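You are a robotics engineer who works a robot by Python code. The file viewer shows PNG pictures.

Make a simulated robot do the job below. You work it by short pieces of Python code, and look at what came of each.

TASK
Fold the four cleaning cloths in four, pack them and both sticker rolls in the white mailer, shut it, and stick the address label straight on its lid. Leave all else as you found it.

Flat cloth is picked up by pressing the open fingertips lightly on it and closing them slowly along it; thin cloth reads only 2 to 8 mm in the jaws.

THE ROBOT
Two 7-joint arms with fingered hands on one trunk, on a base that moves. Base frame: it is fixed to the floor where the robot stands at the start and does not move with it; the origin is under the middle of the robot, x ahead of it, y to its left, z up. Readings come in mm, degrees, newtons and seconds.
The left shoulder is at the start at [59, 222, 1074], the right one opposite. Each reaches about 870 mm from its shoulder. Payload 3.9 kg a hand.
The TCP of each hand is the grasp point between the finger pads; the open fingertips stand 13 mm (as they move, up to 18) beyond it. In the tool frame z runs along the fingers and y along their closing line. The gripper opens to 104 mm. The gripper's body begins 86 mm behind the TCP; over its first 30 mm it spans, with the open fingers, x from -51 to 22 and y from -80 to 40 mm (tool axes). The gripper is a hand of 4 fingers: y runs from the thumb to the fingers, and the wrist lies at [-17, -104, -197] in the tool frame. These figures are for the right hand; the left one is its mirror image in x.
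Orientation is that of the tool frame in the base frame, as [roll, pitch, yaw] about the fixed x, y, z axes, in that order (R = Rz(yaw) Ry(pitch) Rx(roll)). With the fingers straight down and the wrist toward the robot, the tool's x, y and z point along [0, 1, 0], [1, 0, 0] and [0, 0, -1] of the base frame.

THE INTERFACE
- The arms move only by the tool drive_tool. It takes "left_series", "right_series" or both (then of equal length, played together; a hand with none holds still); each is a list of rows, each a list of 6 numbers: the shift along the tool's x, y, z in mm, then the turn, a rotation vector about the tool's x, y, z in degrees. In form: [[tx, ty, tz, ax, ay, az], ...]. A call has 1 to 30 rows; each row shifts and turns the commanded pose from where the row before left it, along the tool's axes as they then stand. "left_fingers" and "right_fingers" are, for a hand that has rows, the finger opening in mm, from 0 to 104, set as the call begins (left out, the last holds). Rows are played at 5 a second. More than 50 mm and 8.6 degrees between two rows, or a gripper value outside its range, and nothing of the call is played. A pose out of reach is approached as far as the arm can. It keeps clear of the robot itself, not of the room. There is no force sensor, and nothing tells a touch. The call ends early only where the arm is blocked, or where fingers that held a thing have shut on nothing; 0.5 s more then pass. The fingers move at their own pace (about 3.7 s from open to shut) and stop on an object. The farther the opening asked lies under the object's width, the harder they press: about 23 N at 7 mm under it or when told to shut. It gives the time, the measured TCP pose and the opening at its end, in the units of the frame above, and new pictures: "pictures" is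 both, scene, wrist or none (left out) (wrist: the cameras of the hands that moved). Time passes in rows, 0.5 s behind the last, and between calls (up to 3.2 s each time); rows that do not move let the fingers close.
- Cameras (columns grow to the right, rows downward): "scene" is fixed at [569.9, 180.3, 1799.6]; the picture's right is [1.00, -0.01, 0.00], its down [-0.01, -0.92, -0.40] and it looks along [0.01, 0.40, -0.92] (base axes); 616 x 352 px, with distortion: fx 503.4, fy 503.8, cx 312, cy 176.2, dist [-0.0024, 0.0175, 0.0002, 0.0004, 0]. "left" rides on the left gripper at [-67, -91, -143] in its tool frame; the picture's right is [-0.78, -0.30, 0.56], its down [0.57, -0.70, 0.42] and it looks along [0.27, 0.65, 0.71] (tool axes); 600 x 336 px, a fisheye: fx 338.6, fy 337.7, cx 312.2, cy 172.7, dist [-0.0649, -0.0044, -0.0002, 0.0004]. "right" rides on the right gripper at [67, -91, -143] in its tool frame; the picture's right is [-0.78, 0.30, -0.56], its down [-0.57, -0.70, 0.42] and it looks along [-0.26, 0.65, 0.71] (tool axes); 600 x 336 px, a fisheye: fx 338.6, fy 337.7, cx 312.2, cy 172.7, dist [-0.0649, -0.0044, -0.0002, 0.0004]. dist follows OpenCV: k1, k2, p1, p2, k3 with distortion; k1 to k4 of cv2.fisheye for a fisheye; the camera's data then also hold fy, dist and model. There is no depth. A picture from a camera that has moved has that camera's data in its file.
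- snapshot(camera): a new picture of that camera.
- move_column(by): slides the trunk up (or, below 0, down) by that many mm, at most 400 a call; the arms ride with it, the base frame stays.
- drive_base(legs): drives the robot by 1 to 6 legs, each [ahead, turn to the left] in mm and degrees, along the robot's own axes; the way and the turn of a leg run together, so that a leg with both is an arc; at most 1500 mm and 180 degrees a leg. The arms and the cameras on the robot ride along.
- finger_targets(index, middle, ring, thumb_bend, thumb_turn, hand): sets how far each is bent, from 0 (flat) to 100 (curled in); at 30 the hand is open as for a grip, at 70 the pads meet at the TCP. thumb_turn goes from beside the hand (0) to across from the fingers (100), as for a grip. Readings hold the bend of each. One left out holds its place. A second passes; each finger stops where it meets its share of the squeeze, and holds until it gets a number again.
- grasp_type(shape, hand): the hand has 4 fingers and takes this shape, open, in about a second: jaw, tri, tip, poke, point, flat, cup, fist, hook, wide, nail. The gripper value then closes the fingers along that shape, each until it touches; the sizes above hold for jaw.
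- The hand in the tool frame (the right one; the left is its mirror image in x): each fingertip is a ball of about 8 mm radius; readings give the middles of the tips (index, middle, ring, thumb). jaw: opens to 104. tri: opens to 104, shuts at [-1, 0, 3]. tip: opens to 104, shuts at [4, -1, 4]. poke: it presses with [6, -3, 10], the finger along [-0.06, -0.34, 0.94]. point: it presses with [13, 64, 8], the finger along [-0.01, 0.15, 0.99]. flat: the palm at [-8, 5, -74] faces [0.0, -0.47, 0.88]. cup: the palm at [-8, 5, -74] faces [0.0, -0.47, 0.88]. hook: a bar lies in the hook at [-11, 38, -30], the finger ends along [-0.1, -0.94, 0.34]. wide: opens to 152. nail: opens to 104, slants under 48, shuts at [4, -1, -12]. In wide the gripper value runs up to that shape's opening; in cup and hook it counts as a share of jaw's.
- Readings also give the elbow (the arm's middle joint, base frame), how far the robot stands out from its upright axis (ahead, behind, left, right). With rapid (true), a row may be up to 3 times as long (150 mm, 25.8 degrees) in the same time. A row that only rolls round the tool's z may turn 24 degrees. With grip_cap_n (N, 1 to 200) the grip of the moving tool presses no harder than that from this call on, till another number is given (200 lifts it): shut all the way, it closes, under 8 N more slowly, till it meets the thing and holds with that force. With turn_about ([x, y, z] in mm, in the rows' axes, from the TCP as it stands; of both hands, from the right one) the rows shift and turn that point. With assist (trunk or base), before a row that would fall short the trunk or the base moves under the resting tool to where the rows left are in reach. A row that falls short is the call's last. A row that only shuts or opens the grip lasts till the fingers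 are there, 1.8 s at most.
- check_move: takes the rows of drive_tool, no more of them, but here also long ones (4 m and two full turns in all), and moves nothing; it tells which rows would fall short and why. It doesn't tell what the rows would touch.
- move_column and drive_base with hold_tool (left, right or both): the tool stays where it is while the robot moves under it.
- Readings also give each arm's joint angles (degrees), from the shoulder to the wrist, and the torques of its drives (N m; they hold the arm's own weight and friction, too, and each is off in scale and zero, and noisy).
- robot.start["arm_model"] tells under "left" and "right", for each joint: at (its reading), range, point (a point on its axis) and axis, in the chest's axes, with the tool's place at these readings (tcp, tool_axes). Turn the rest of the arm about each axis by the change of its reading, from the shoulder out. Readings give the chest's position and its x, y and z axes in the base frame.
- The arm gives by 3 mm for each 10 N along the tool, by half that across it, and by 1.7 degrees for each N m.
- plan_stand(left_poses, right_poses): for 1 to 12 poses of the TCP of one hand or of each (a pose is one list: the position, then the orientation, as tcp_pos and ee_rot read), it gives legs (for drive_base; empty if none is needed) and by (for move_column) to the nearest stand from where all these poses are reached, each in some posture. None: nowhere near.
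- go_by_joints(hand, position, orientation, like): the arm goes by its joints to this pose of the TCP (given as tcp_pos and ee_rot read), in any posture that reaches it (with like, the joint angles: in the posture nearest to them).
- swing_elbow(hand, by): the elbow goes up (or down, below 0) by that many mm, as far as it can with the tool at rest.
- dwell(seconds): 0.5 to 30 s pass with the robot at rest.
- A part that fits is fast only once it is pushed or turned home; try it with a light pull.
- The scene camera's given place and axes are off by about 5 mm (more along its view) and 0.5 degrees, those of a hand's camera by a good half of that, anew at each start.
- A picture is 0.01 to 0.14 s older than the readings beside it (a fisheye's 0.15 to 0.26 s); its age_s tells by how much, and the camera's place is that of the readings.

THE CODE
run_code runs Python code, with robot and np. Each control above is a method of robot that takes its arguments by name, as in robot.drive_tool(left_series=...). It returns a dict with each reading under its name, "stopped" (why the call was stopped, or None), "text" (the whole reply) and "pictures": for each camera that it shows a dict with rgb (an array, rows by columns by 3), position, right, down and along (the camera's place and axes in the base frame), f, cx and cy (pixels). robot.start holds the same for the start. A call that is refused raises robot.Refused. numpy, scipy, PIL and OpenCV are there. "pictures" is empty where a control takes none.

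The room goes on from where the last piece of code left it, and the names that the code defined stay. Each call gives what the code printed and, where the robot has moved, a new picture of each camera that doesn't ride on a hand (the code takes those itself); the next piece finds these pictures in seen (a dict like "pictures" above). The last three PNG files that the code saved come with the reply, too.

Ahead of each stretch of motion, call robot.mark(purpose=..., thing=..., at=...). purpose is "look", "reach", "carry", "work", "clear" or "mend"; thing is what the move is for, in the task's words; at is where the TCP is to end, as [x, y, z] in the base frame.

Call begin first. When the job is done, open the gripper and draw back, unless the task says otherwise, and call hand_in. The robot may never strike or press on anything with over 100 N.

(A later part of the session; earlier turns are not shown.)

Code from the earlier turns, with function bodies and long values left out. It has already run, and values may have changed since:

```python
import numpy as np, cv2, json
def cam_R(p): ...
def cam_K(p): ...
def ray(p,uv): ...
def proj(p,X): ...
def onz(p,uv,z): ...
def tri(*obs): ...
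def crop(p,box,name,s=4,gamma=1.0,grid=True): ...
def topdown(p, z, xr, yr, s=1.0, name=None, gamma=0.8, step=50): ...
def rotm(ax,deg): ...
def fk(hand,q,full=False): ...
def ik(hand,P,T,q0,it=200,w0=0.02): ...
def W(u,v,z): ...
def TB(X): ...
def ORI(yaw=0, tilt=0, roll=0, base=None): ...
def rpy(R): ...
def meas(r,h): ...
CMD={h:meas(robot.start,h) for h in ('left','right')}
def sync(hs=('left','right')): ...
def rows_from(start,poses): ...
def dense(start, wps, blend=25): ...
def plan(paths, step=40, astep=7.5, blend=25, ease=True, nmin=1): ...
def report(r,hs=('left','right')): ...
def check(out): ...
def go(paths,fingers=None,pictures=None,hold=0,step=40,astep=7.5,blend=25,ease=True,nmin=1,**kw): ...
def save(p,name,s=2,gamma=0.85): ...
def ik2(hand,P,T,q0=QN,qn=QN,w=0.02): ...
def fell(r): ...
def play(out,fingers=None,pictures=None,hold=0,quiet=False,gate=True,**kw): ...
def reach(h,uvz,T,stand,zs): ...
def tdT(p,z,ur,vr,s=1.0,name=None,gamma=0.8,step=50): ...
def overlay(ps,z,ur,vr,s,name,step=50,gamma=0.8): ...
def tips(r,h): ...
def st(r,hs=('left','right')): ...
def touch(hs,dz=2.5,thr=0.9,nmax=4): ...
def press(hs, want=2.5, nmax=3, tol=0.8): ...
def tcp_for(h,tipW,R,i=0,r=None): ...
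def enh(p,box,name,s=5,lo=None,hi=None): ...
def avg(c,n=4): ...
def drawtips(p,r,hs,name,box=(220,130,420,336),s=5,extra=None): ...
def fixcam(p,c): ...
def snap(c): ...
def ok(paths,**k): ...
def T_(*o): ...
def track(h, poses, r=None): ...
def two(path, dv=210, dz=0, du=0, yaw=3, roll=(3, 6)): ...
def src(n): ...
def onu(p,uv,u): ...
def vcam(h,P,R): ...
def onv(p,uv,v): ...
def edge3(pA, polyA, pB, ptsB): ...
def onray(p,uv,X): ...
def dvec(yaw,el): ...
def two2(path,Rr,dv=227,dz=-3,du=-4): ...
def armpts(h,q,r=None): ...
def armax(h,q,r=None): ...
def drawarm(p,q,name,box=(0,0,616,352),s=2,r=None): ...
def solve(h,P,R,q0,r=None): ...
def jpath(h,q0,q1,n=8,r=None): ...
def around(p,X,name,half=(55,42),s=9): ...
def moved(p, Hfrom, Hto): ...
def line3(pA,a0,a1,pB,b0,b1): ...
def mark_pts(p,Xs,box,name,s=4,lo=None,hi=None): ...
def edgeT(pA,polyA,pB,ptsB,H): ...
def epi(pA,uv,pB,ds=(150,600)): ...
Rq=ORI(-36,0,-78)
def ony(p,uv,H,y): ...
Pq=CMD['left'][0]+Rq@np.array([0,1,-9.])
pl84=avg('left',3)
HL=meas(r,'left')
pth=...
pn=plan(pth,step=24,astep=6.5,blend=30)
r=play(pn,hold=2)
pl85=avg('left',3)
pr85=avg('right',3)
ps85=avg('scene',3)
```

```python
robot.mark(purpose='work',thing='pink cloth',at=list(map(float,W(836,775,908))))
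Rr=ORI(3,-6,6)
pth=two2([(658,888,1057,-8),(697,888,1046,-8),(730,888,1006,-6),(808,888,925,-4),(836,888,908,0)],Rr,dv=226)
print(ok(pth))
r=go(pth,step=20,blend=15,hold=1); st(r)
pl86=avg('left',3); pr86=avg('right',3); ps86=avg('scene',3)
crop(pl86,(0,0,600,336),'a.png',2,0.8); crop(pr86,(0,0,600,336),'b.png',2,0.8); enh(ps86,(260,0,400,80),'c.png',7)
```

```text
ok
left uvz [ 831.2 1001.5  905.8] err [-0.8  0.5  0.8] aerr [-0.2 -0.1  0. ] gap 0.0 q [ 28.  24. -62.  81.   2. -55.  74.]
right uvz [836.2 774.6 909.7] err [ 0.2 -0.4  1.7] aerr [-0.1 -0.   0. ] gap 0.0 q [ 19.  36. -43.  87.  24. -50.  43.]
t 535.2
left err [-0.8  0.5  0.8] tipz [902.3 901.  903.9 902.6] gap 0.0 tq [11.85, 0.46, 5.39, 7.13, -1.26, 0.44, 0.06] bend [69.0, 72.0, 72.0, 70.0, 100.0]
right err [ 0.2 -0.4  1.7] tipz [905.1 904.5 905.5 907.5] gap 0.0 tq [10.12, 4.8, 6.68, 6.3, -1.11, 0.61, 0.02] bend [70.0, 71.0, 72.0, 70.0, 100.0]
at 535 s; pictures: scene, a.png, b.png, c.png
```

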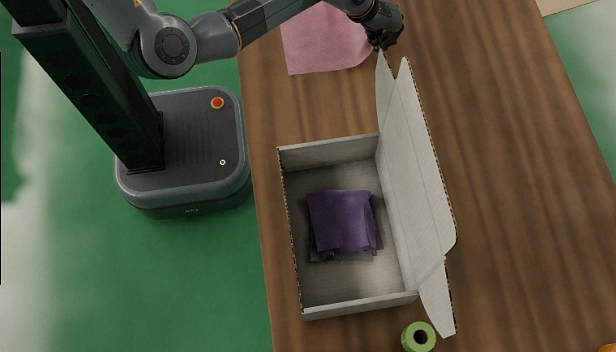

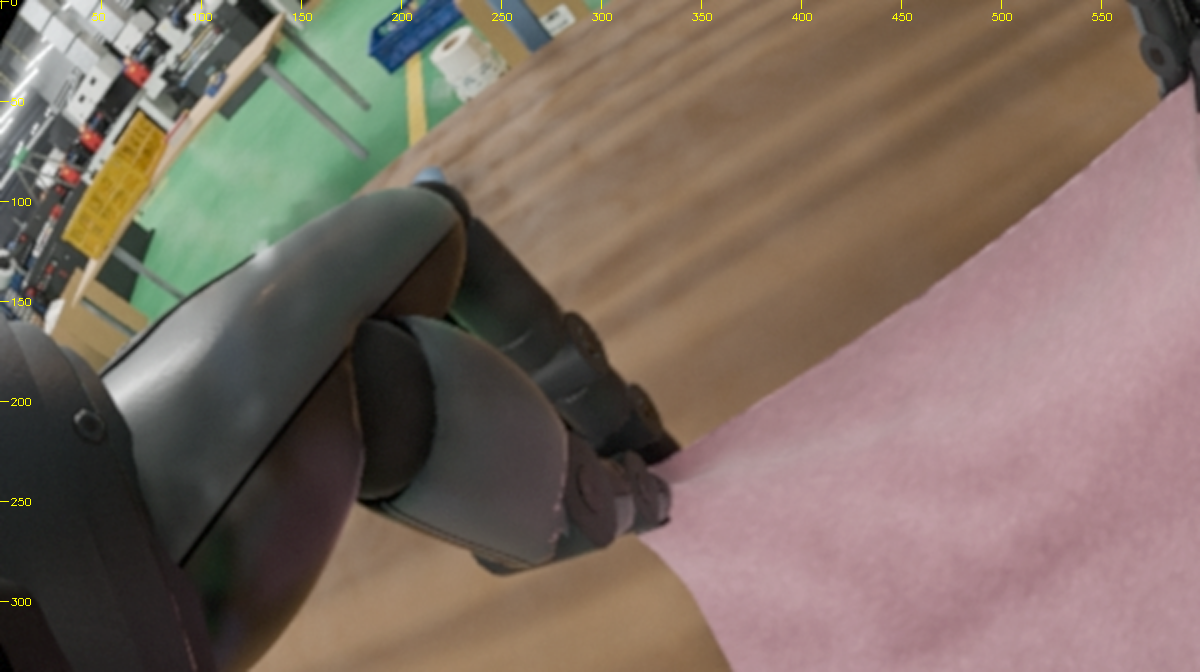

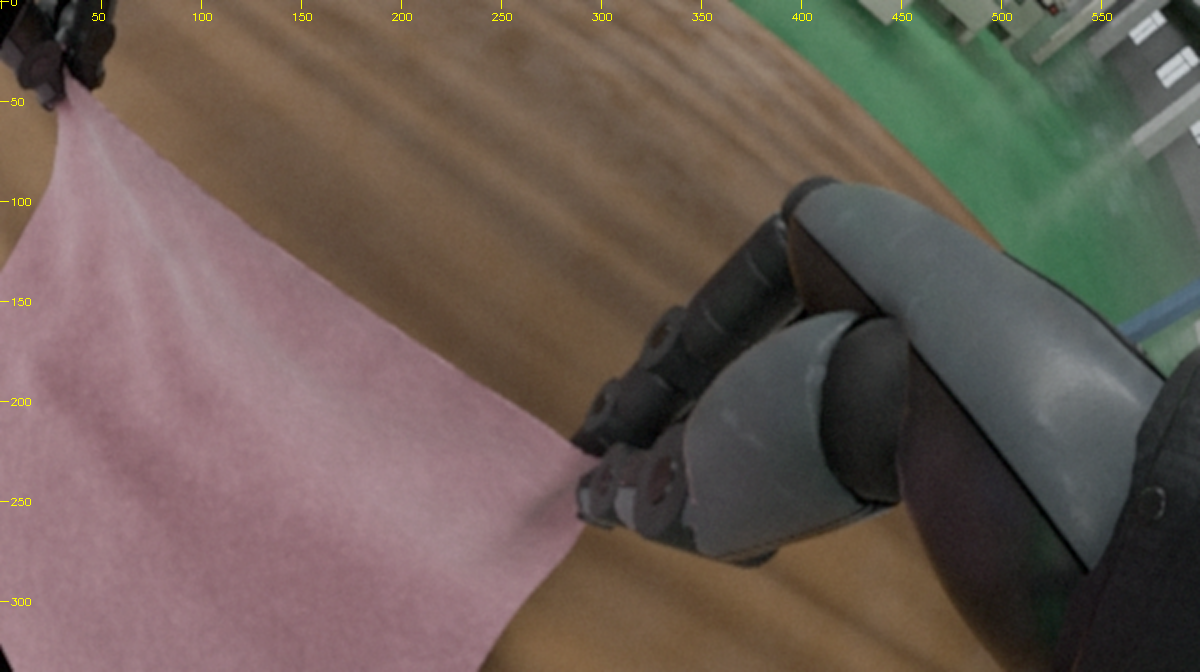

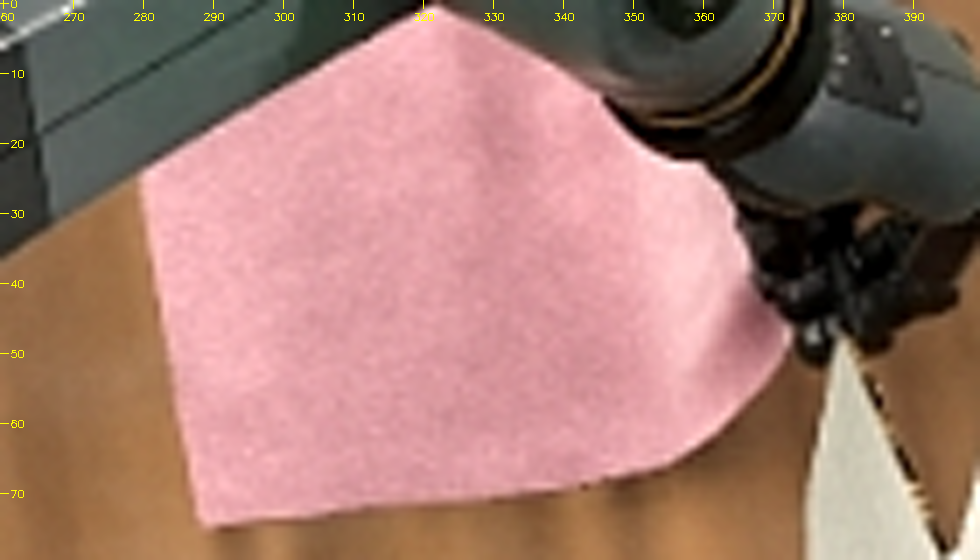

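```python
for uv in [(288,74.7),(283.5,50),(279.7,24),(320,71.5),(350,67.5)]: print(uv,TB(onz(ps86,uv,822))[0])
drawtips(ps86,r,['right'],'a.png',(350,20,410,65),16)
print(tips(r,'right'),tips(r,'left'))
print([TB(onz(pr86,uv,822))[0] for uv in [(238,335),(258,305),(0,322),(4,335)]],[TB(onz(pl86,uv,822))[0] for uv in [(365,335)]])
```

```text
(288, 74.7) [645.6 778.3 822. ]
(283.5, 50) [645.  849.6 822. ]
(279.7, 24) [646.7 928.1 822. ]
(320, 71.5) [720.5 775.1 822. ]
(350, 67.5) [791.7 774.8 822. ]
[[839.4 781.9 905.1]
 [836.6 763.6 904.5]
 [836.6 746.4 905.5]
 [831.5 773.8 907.5]] [[ 835.8  994.   902.3]
 [ 831.  1012.6  901. ]
 [ 831.2 1030.8  903.9]
 [ 825.8 1003.4  902.6]]
[array([777.4, 763.1, 822. ]), array([806.2, 760.3, 822. ]), array([659.9, 925.6, 822. ]), array([653.1, 917.9, 822. ])] [array([ 787. , 1023.9,  822. ])]
at 535 s; pictures: a.png
```

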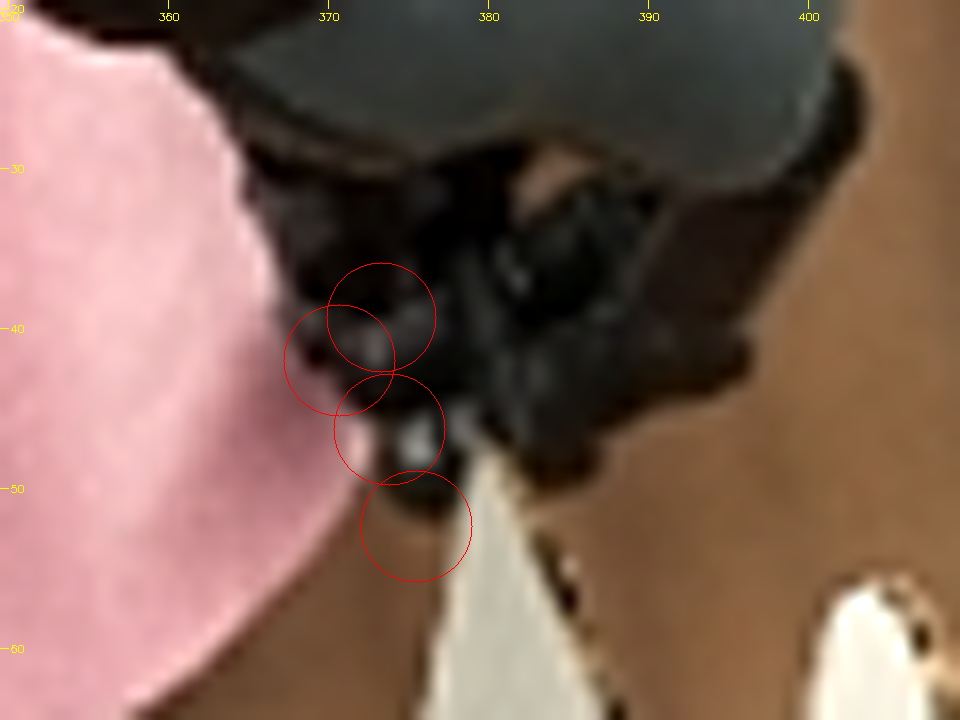

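```python
pth={'right':[(W(755,777,882),ORI(3,15,6)),(W(672,779,851),ORI(3,33,6))],
     'left':[(W(751,1003,879),ORI(0,17,-4)),(W(668,1005,847),ORI(0,33,-4))]}
pn=plan(pth,step=20); print(ok(pth)); print(track('right',pn['right'])[::3].round(),track('right',pn['right'])[-1].round()); print(track('left',pn['left'])[-1].round())
```

```text
ok
[[ 16.  36. -43.  89.  20. -48.  45.   0.   0.]
 [ -3.  32. -37.  94. -11. -31.  55.   0.   0.]
 [-22.  12. -20.  89. -42.  -6.  56.   0.   0.]
 [-31.  -8.  -4.  83. -47.  19.  38.   0.   0.]] [-31.  -8.  -4.  83. -47.  19.  38.   0.   0.]
[  4.  27. -74.  76. -75. -58. 128.   0.   0.]
at 535 s; pictures: scene
```

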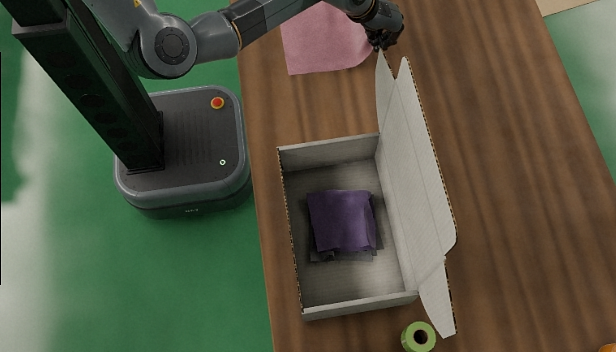

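```python
pth={'right':[(W(755,777,882),ORI(3,13,6)),(W(672,779,851),ORI(3,30,6))],
     'left':[(W(751,1003,879),ORI(0,16,-4)),(W(668,1005,847),ORI(0,32,-4))]}
r=go(pth,step=20,hold=1); st(r)
pl87=avg('left',3); pr87=avg('right',3); ps87=avg('scene',3)
crop(pl87,(0,0,600,336),'a.png',2,0.8); crop(pr87,(0,0,600,336),'b.png',2,0.8); enh(ps87,(260,0,400,90),'c.png',7)
```

```text
right uvz [672.4 778.6 851.8] err [ 0.4 -0.4  0.8] aerr [-0.4  0.1  0.2] gap 0.0 q [-32.  -5.  -7.  85. -50.  14.  43.]
left uvz [ 667.7 1005.4  846.7] err [-0.3  0.4 -0.3] aerr [-0.2 -0.1 -0.2] gap 0.0 q [  3.  28. -73.  77. -75. -57. 126.]
t 537.8
left err [-0.3  0.4 -0.3] tipz [845.2 842.5 845.  841.2] gap 0.0 tq [5.35, -0.18, 2.56, 7.56, -0.72, -0.4, 0.05] bend [70.0, 72.0, 72.0, 70.0, 100.0]
right err [ 0.4 -0.4  0.8] tipz [851.  847.6 848.  847.2] gap 0.0 tq [0.57, -1.05, -0.7, 7.63, -0.28, 0.8, 0.03] bend [70.0, 71.0, 72.0, 70.0, 100.0]
at 538 s; pictures: scene, a.png, b.png, c.png
```

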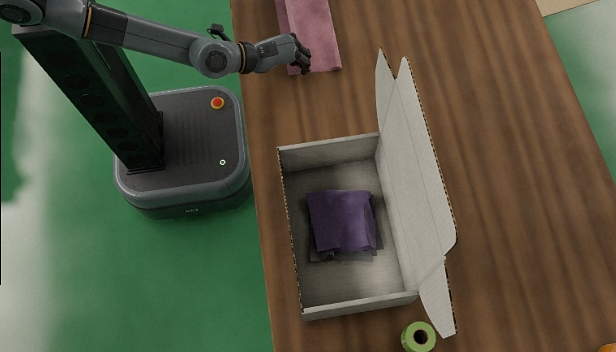

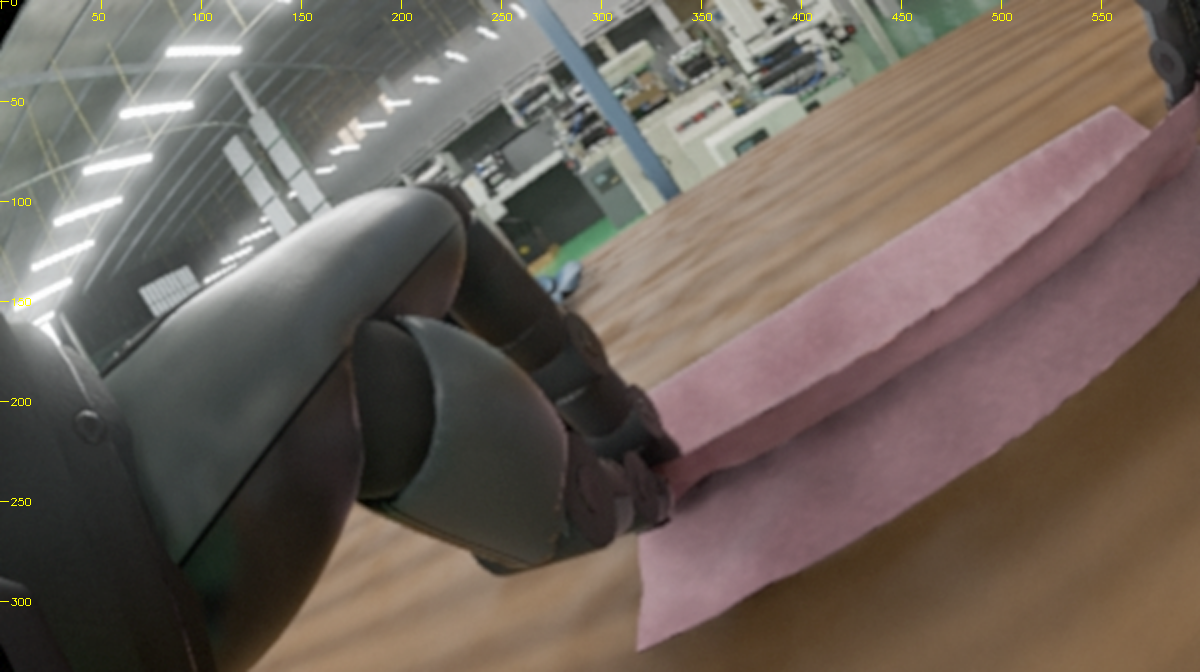

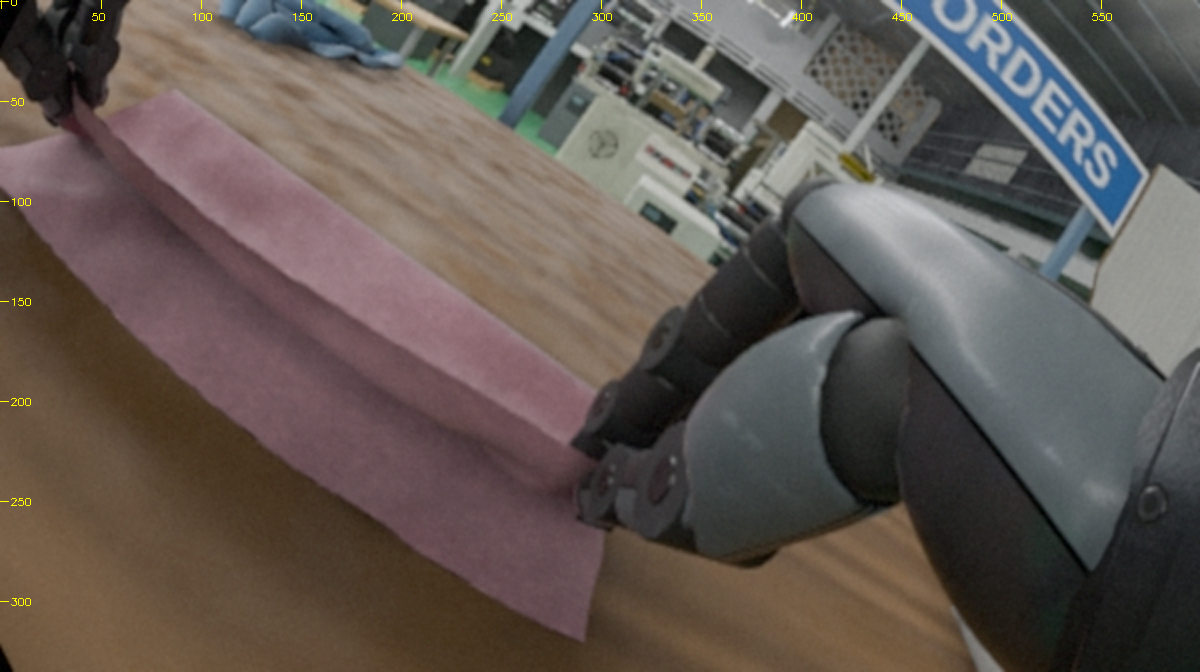

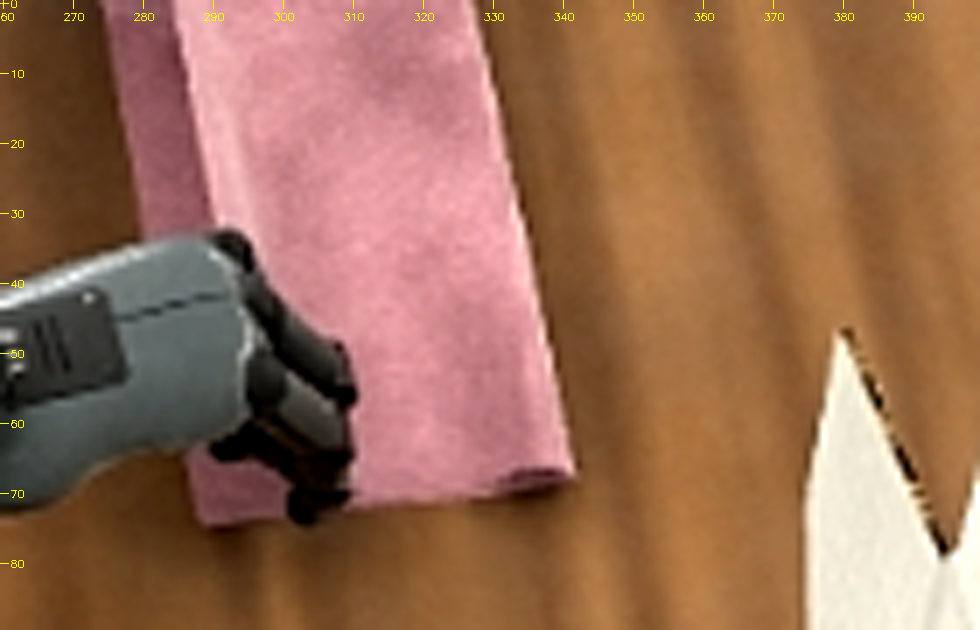

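```python
print('near',[TB(onz(ps87,uv,822))[0] for uv in [(288,74.7),(279.5,30),(274.2,0)]])
print('fold',[TB(onz(ps87,uv,827))[0] for uv in [(341.8,67),(334,30),(327.3,0)]])
print('hem',[TB(onz(ps87,uv,853))[0] for uv in [(290,30),(284.5,0)]])
print('R cam corner',TB(onz(pr87,(292,320),824))[0],'edge',[TB(onz(pr87,uv,824))[0] for uv in [(190,258),(100,198),(302,268)]])
print('L cam corner',TB(onz(pl87,(318.5,325),821))[0],'edge',[TB(onz(pl87,uv,821))[0] for uv in [(400,287),(500,224),(320,268)]])
print('fold R cam',[TB(onz(pr87,uv,831))[0] for uv in [(88,45),(200,123),(295,192)]],'L',[TB(onz(pl87,uv,828))[0] for uv in [(557,53),(440,123),(328,193)]])
print('hem'); edge3(pl87,[(340,228),(400,194),(460,159),(520,112),(573,67)],pr87,[(270,216),(220,189),(160,153),(100,107),(62,74)])
```

```text
near [array([645.6, 778.3, 822. ]), array([643.7, 910.1, 822. ]), array([ 643.3, 1005.1,  822. ])]
fold [array([772. , 775.8, 827. ]), array([773.3, 884.6, 827. ]), array([773.5, 979.1, 827. ])]
hem [array([666.4, 880.2, 853. ]), array([666.3, 972.2, 853. ])]
R cam corner [637.9 767.2 824. ] edge [array([639.8, 826.2, 824. ]), array([635.6, 880.7, 824. ]), array([684.5, 766.3, 824. ])]
L cam corner [ 630.5 1021.1  821. ] edge [array([628.5, 975.8, 821. ]), array([627.9, 921.4, 821. ]), array([ 679.3, 1019.9,  821. ])]
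fold R cam [array([ 770.1, 1028.9,  831. ]), array([771.1, 882. , 831. ]), array([761.3, 786.3, 831. ])] L [array([734. , 775.5, 828. ]), array([756.5, 900.2, 828. ]), array([ 762.8, 1006.2,  828. ])]
hem
(270, 216) [484. 140.] [1172.   739.   570.2] [[-0.0, 0.0], [0.0, 0.0]]
(220, 189) [468. 153.] [929.9 849.2 698.4] [[0.0, 0.0], [0.0, -0.0]]
(160, 153) [450. 165.] [781.  905.7 779.4] [[-0.1, -0.1], [-0.0, 0.1]]
(100, 107) [394. 197.] [737.7 962.2 805.7] [[0.0, 0.1], [0.0, -0.1]]
(62, 74) [340. 228.] [ 717.6 1004.4  818.4] [[-0.1, -0.2], [-0.1, 0.2]]
at 538 s; pictures: none, as the robot has not moved
```

```python
robot.mark(purpose='clear',thing='pink cloth',at=list(map(float,W(620,740,890))))
Ra=ORI(3,30,6); Rb=ORI(0,32,-4)
r=go({'right':[(W(667,779,850.5),Ra)],'left':[(W(662,1005,846.5),Rb)]},quiet=True,gate=False)
r=play({'right':[],'left':[]},fingers={'left':18,'right':18},hold=3,quiet=True)
pth={'right':[(W(640,762,852),Ra),(W(622,742,866),ORI(6,26,6)),(W(625,745,905),ORI(14,18,5))],
     'left':[(W(635,1022,848),Rb),(W(615,1043,862),ORI(0,28,-4)),(W(600,1055,905),ORI(2,22,-4))]}
print(ok(pth))
r=go(pth,step=[14,18,24],blend=10,hold=1)
pl88=avg('left',3); pr88=avg('right',3); ps88=avg('scene',3)
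crop(pl88,(0,0,600,336),'a.png',2,0.8); crop(pr88,(0,0,600,336),'b.png',2,0.8); enh(ps88,(260,0,400,90),'c.png',7)
```

```text
ok
right uvz [625.4 745.6 905.8] err [0.4 0.6 0.8] aerr [-0.1 -0.1 -0.2] gap 19.6 q [-34.  39. -27. 109. -29.  -9.  56.]
left uvz [ 598.8 1055.4  905.3] err [-1.2  0.4  0.3] aerr [-0.1 -0.2 -0.1] gap 17.3 q [ -7.  43. -71. 106. -62. -60. 111.]
t 541.9
at 542 s; pictures: scene, a.png, b.png, c.png
```

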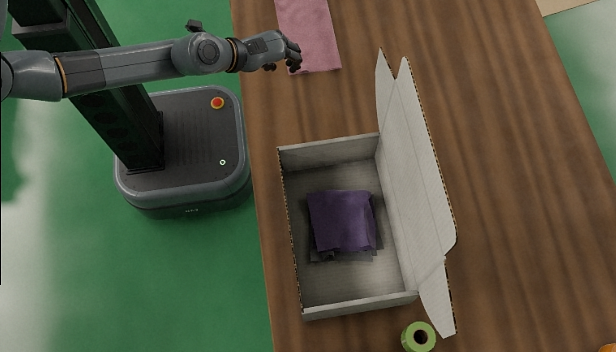

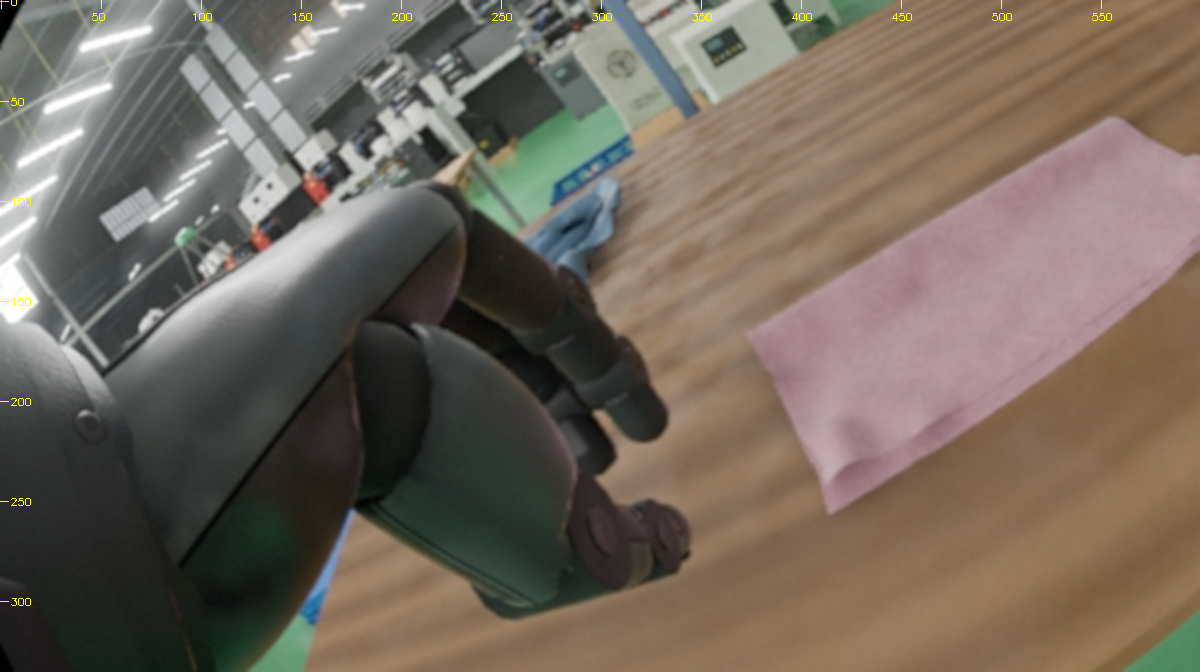

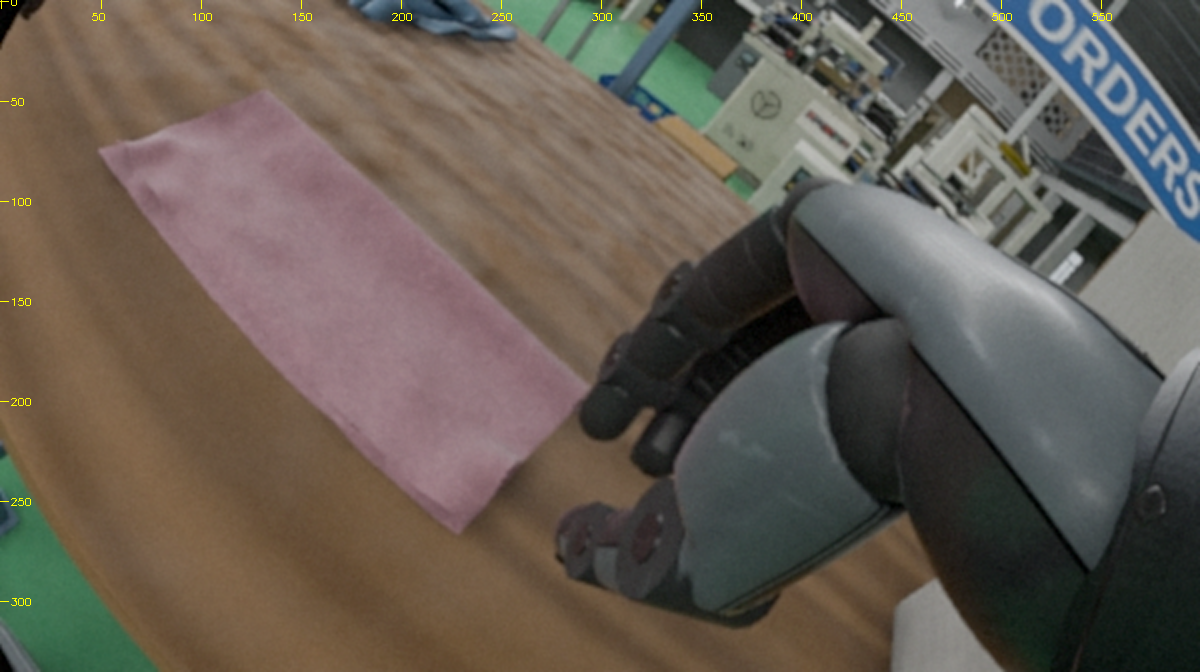

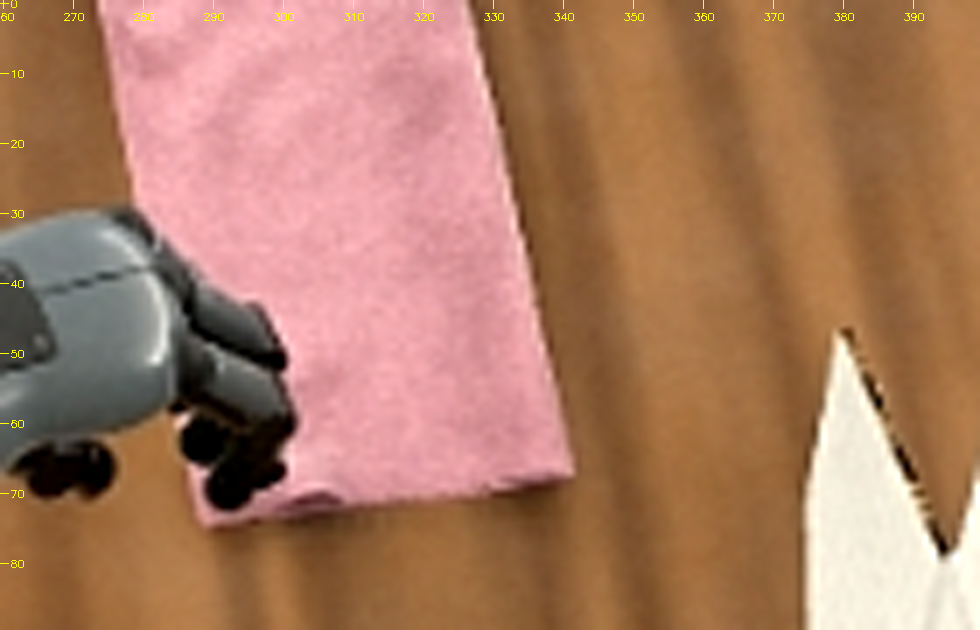

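```python
print([TB(onz(pr88,uv,z))[0] for uv,z in [((229,266.5),824),((50,74),824),((132,45),829),((290,191),829)]])
print([TB(onz(pl88,uv,z))[0] for uv,z in [((415,257),821),((374,168),826),((556,58),826)]])
for yaw in (90,):
    pth={'right':[(W(665,815,915),ORI(52,8,3)),(W(703,897,880),ORI(yaw,0.5,0)),(W(703,897,834),ORI(yaw,0.5,0))]}
    pn=plan(pth); print(ok(pth)); print(track('right',pn['right'])[::2].round(),track('right',pn['right'])[-1].round())
```

```text
[array([639.8, 768.1, 824. ]), array([ 638.1, 1023.1,  824. ]), array([ 766.3, 1033.4,  829. ]), array([756.7, 770.6, 829. ])]
[array([ 626.7, 1022.1,  821. ]), array([ 755.8, 1023.5,  826. ]), array([737.3, 776.2, 826. ])]
ok
[[ -30.   44.  -30.  109.  -27.   -9.   57.    0.    0.]
 [ -13.   59.  -46.  110.  -18.  -10.   58.    0.    0.]
 [  12.   68.  -69.  109.   -7.   -7.   56.    0.    0.]
 [  38.   67.  -94.  105.    0.   -2.   53.    0.    0.]
 [  56.   57. -111.   96.    2.    6.   53.    0.    0.]
 [  67.   46. -123.   86.    2.   15.   54.    0.    0.]
 [  61.   38. -122.   74.    3.   18.   51.    0.    0.]] [  61.   38. -122.   74.    3.   18.   51.    0.    0.]
at 542 s; pictures: scene
```

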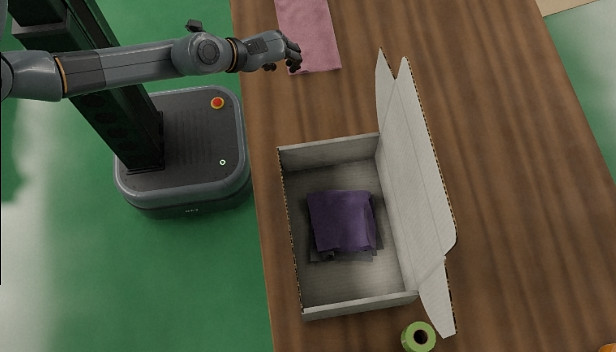

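```python
carry=[(703,896,890,ORI(90,0)),(697,850,985,ORI(90,-2)),(692,680,1075,ORI(90,-15)),(696,490,1078,ORI(89,-28)),(698,345,1030,ORI(89,-30)),(698,322,976,ORI(89,-32)),(698,350,942,ORI(89,-30)),(698,415,879,ORI(90,-27)),(698,449,862,ORI(90,-25)),(694,457,925,ORI(90,-25)),(685,480,1005,ORI(62,-14)),(665,620,1060,ORI(30,0,10))]
for wp in ([(W(650,790,925),ORI(25,0,18)),(W(690,865,905),ORI(62,-4,14))],[(W(650,790,935),ORI(22,-8,25)),(W(690,865,915),ORI(62,-10,22))]):
    pth={'right':wp+[(W(703,896,875),ORI(90,0.5,0)),(W(703,896,834),ORI(90,0.5,0))]}
    pn=plan(pth); print(ok(pth)); qq=track('right',pn['right']); print(qq[::2].round(),qq[-1].round())
    pth2={'right':pth['right']+[(W(u,v,z),R) for u,v,z,R in carry]}
    pn2=plan(pth2); qq=track('right',pn2['right']); print(qq[len(pn['right'])::4].round(),qq[-1].round())
print([ (j['range']) for j in robot.start['arm_model']['right']['joints']] if 'joints' in robot.start['arm_model']['right'] else robot.start['arm_model']['right'])
```

```text
ok
[[ -29.   46.  -32.  111.  -23.  -12.   59.    0.    0.]
 [  -5.   67.  -53.  115.    2.  -17.   63.    0.    0.]
 [  24.   71.  -78.  114.   25.  -15.   53.    0.    0.]
 [  49.   66. -101.  110.   42.  -10.   38.    0.    0.]
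 [  76.   52. -128.  103.   59.    3.   31.    0.    0.]
 [  78.   44. -133.   97.   54.    9.   26.    0.    0.]
 [  77.   39. -135.   92.   49.   13.   20.    0.    0.]
 [  72.   33. -136.   82.   49.   16.   18.    0.    0.]] [  72.   33. -136.   82.   49.   16.   18.    0.    0.]
[[  85.   43. -138.  100.   47.   12.   20.    0.    0.]
 [ 106.   62. -147.  110.    6.   20.   54.   58.    6.]
 [ 107.   85. -147.  101.  -40.   41.   82.    0.    0.]
 [ 101.   90. -147.   84.  -44.   48.   71.    0.    0.]
 [  74.   79. -139.   53.  -19.   51.   44.    0.    0.]
 [  59.   66. -133.   50.  -10.   42.   41.    0.    0.]
 [  74.   80. -137.   74.  -16.   39.   56.    0.    0.]
 [  84.   96. -139.   93.  -13.   32.   76.    0.    0.]
 [  86.  108. -139.  116.   -8.   14.   90.    0.    0.]] [  86.  108. -139.  116.   -8.   14.   90.    0.    0.]
ok
[[-30.  46. -31. 111. -23. -12.  59.   0.   0.]
 [-10.  66. -49. 116.   1. -19.  65.   0.   0.]
 [ 19.  74. -72. 117.  34. -18.  57.   0.   0.]
 [ 43.  72. -91. 114.  59. -16.  36.   0.   0.]
 [ 57.  63. -99. 108.  88. -20.   7.   0.   0.]
 [ 57.  55. -94.  99. 102. -31. -15.   0.   0.]
 [ 56.  52. -94.  97.  98. -29. -27.   0.   0.]
 [ 54.  49. -93.  96.  96. -27. -40.   0.   0.]
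 [ 50.  45. -92.  90.  98. -25. -54.   0.   0.]] [ 48.  42. -91.  85.  99. -26. -58.   0.   0.]
[[  59.   59.  -93.  108.   93.  -28.  -43.    0.    0.]
 [  65.   82.  -90.  122.  102.  -42.  -49.    0.    0.]
 [  67.   96.  -89.  117.  107.  -54.  -64.    0.    0.]
 [  63.   96.  -91.   98.  109.  -57.  -82.    0.    0.]
 [  53.   79.  -92.   64.  118.  -54. -105.    0.    0.]
 [  48.   69.  -93.   68.  118.  -44.  -98.    0.    0.]
 [  56.   89.  -93.   91.  123.  -43.  -80.    0.    0.]
 [  59.  103.  -94.  111.  128.  -30.  -53.    0.    0.]] [ 59. 110. -96. 128. 111. -14. -20.   0.   0.]
{'at': [103.49, 36.61, -63.15, 92.16, -107.6, 94.99, -104.36], 'range': [[-66.0, 170.0], [-23.0, 147.0], [-147.0, 147.0], [2.0, 144.0], [-164.0, 164.0], [-115.0, 115.0], [-172.0, 172.0]], 'point': [[69.9, -153.7, 0.0], [89.8, -215.8, 24.2], [169.4, -237.7, 51.0], [360.5, -260.4, 120.5], [404.1, -161.8, 154.6], [390.9, 77.0, 171.0], [424.0, 77.3, 127.1]], 'axis': [[0.0, -0.9554, 0.2953], [0.2334, -0.2872, -0.929], [0.9171, -0.2527, 0.3085], [-0.3543, -0.1611, 0.9212], [0.1483, 0.9629, 0.2254], [-0.773, 0.255, -0.5809], [0.6016, 0.004, -0.7988]], 'slides': [False, False, False, False, False, False, False], 'tcp': [495.4, 95.0, -25.4], 'tool_axes': [[0.0033, 1.0, 0.0076], [1.0, -0.0033, -0.0003], [-0.0002, 0.0076, -1.0]]}
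at 542 s; pictures: scene
```

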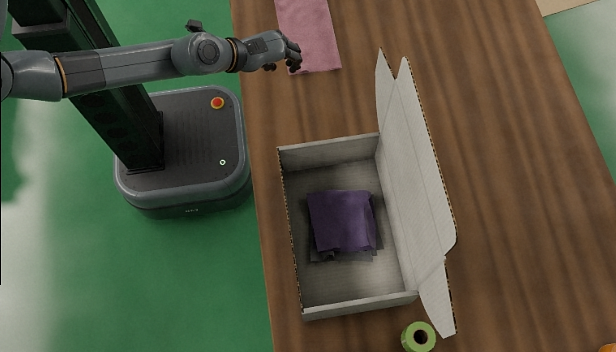

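```python
robot.mark(purpose='reach',thing='pink cloth',at=list(map(float,W(703,896,832))))
Rf=ORI(90,0.5,0)
pth={'right':[(W(650,790,935),ORI(20,-10,27)),(W(690,865,915),ORI(62,-12,24)),(W(703,896,872),Rf),(W(703,896,846),Rf)]}
print(ok(pth))
r=go(pth,fingers={'right':44},step=[35,35,30,16],astep=8)
pr89=avg('right',3); ps89=avg('scene',3)
crop(pr89,(0,0,600,336),'b.png',2,0.8); print(tips(r,'right'))
```

```text
ok
right uvz [703.5 895.4 846.4] err [ 0.5 -0.6  0.4] aerr [-0.2 -0.2 -0. ] gap 43.2 q [ 49.  44. -90.  89.  96. -26. -55.]
t 545.9
[[694.6 925.  842.6]
 [715.3 926.  842.5]
 [735.2 925.9 845.8]
 [702.9 864.5 843.8]]
at 546 s; pictures: scene, b.png
```

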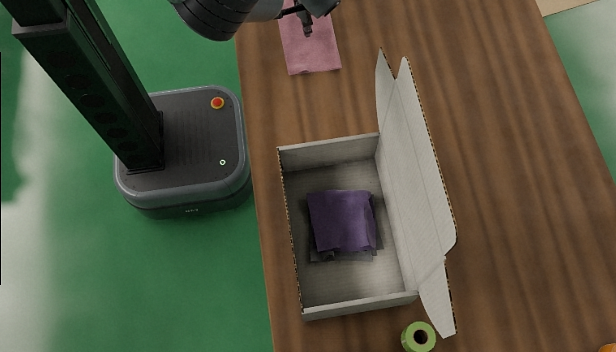

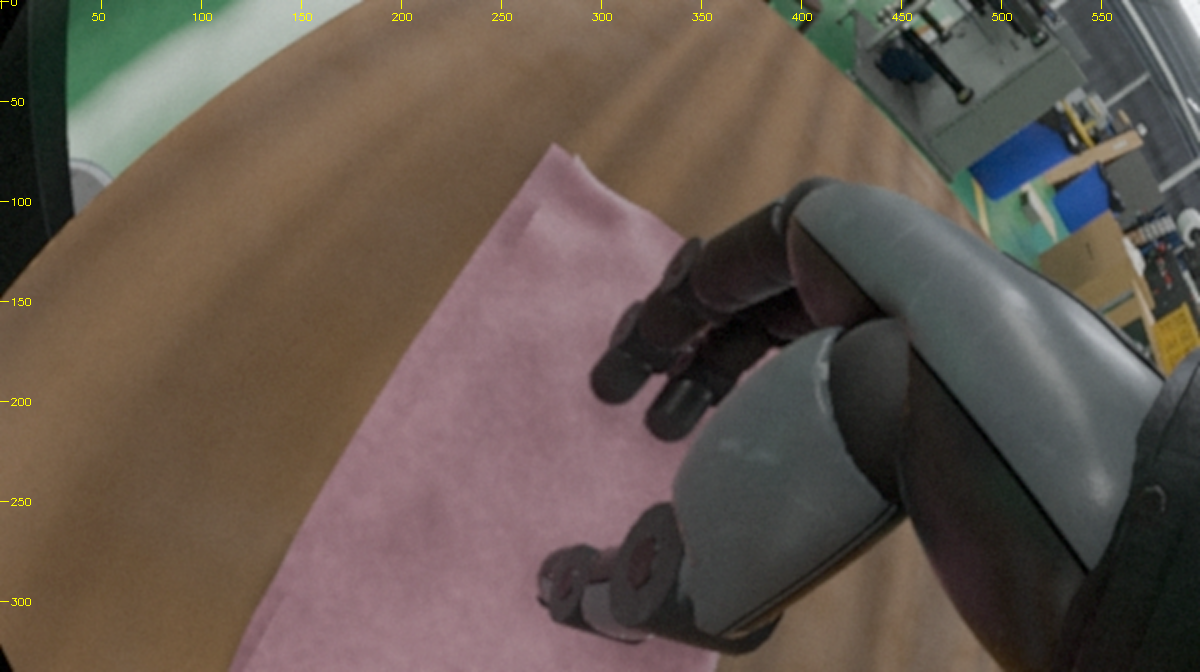

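```python
r=go({'right':[(W(703,896,832),Rf)]},step=8,nmin=2,quiet=True); st(r,['right'])
r=press(['right'],3.6)
```

```text
right err [0.6 0.1 3. ] tipz [831.7 831.1 834.4 832.2] gap 43.5 tq [9.91, 3.42, 5.07, 2.03, -0.33, 0.22, -0.07] bend [54.0, 53.0, 53.0, 54.0, 100.0]
touch z {'right': np.float64(835.0)}
right err [0.6 0.1 3. ] tipz [831.7 831.1 834.4 832.2] gap 43.5 tq [9.91, 3.42, 5.07, 2.03, -0.33, 0.22, -0.07] bend [54.0, 53.0, 53.0, 54.0, 100.0]
at 547 s; pictures: scene
```

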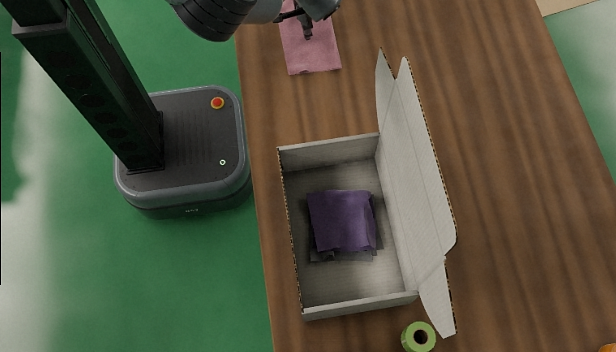

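```python
r=play({'right':[(W(703,896,831.3),Rf)]},fingers={'right':0},hold=9,gate=False); st(r,['right'])
pr90=avg('right',3); pl90=avg('left',3); ps90=avg('scene',3)
crop(pr90,(80,40,400,336),'a.png',3,0.8); crop(pl90,(340,30,600,290),'b.png',4,0.8)
```

```text
right uvz [704.4 896.4 835.8] err [1.4 0.4 4.5] aerr [-0.2 -0.3 -0. ] gap 0.0 q [ 48.  42. -90.  86.  97. -26. -57.]
t 551.2
right err [1.4 0.4 4.5] tipz [830.9 831.8 836.  831.3] gap 0.0 tq [8.99, 4.05, 4.39, 1.95, -0.26, -0.02, -0.1] bend [70.0, 71.0, 72.0, 70.0, 100.0]
at 551 s; pictures: scene, a.png, b.png
```

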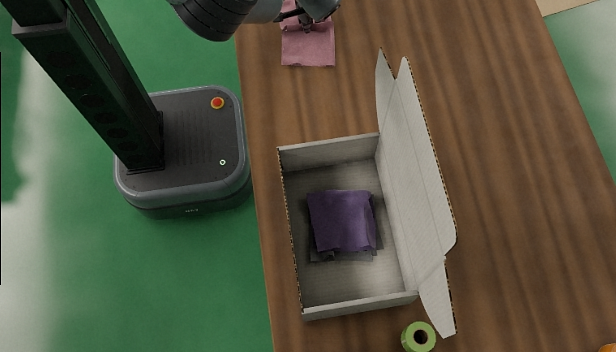

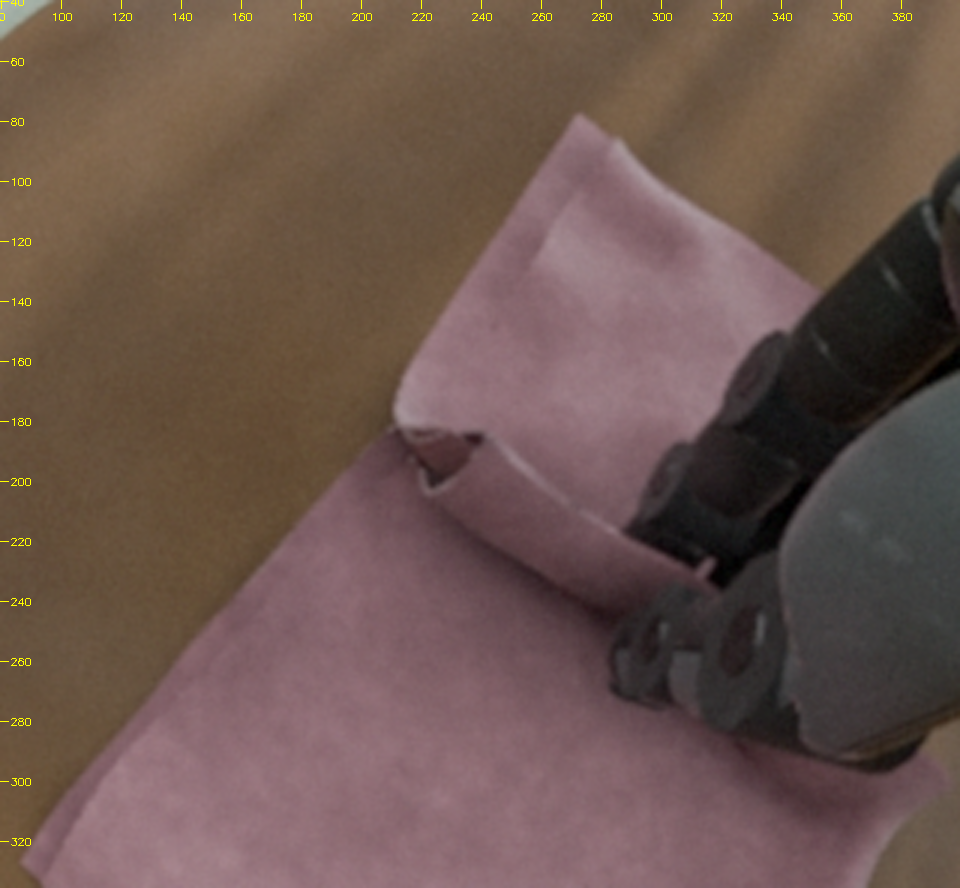

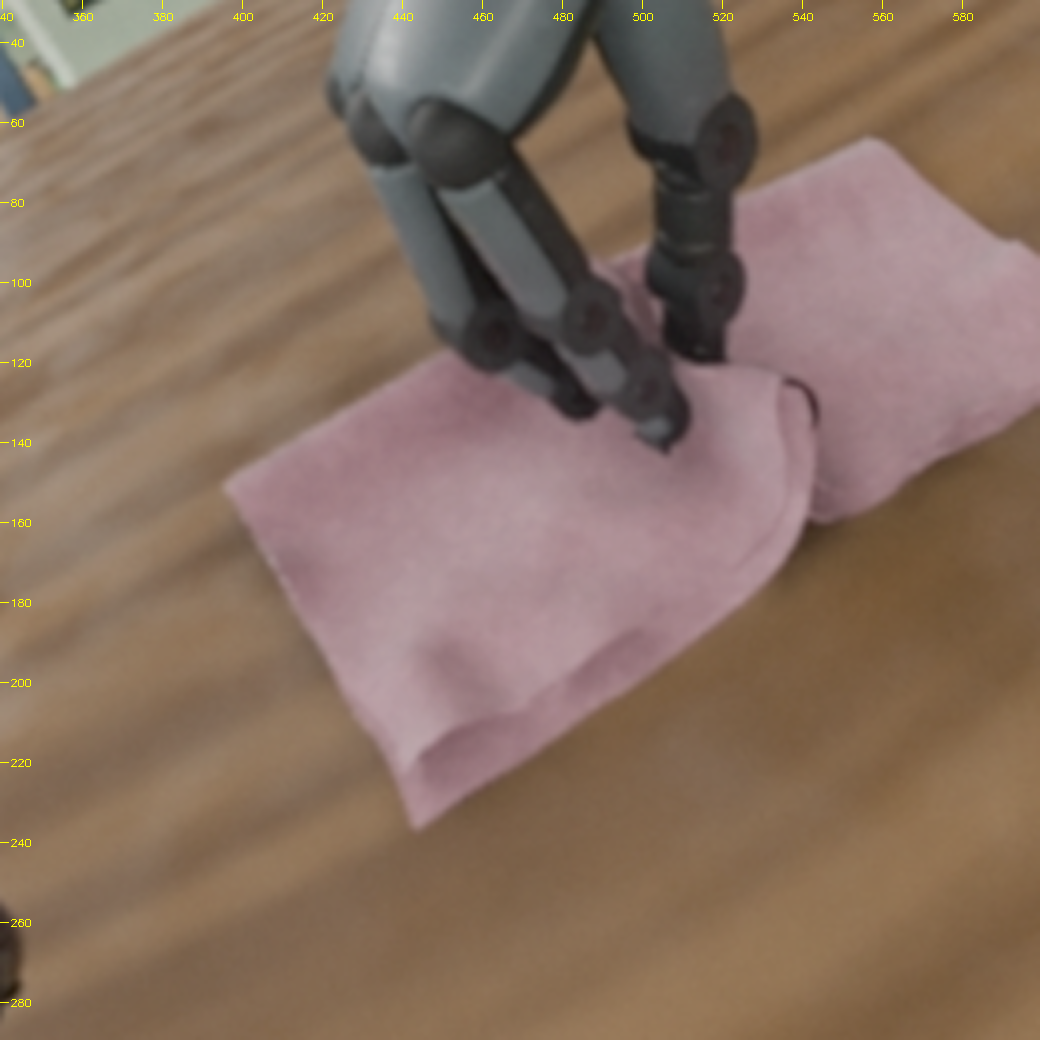

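```python
robot.mark(purpose='carry',thing='pink cloth',at=list(map(float,W(698,449,862))))
r=go({'right':[(W(703,896,890),Rf),(W(700,885,975),ORI(90,-1,0))]},step=[18,26],hold=1)
pr91=avg('right',3); pl91=avg('left',3); ps91=avg('scene',3)
crop(pr91,(150,140,450,336),'a.png',3,0.8); crop(pl91,(340,0,600,230),'b.png',4,0.8); enh(ps91,(260,0,400,90),'c.png',7)
```

```text
right uvz [699.6 884.9 976. ] err [-0.4 -0.1  1. ] aerr [-0.2 -0.4 -0. ] gap 0.0 q [ 60.  61. -92. 113.  89. -30. -36.]
t 553.2
at 554 s; pictures: scene, a.png, b.png, c.png
```

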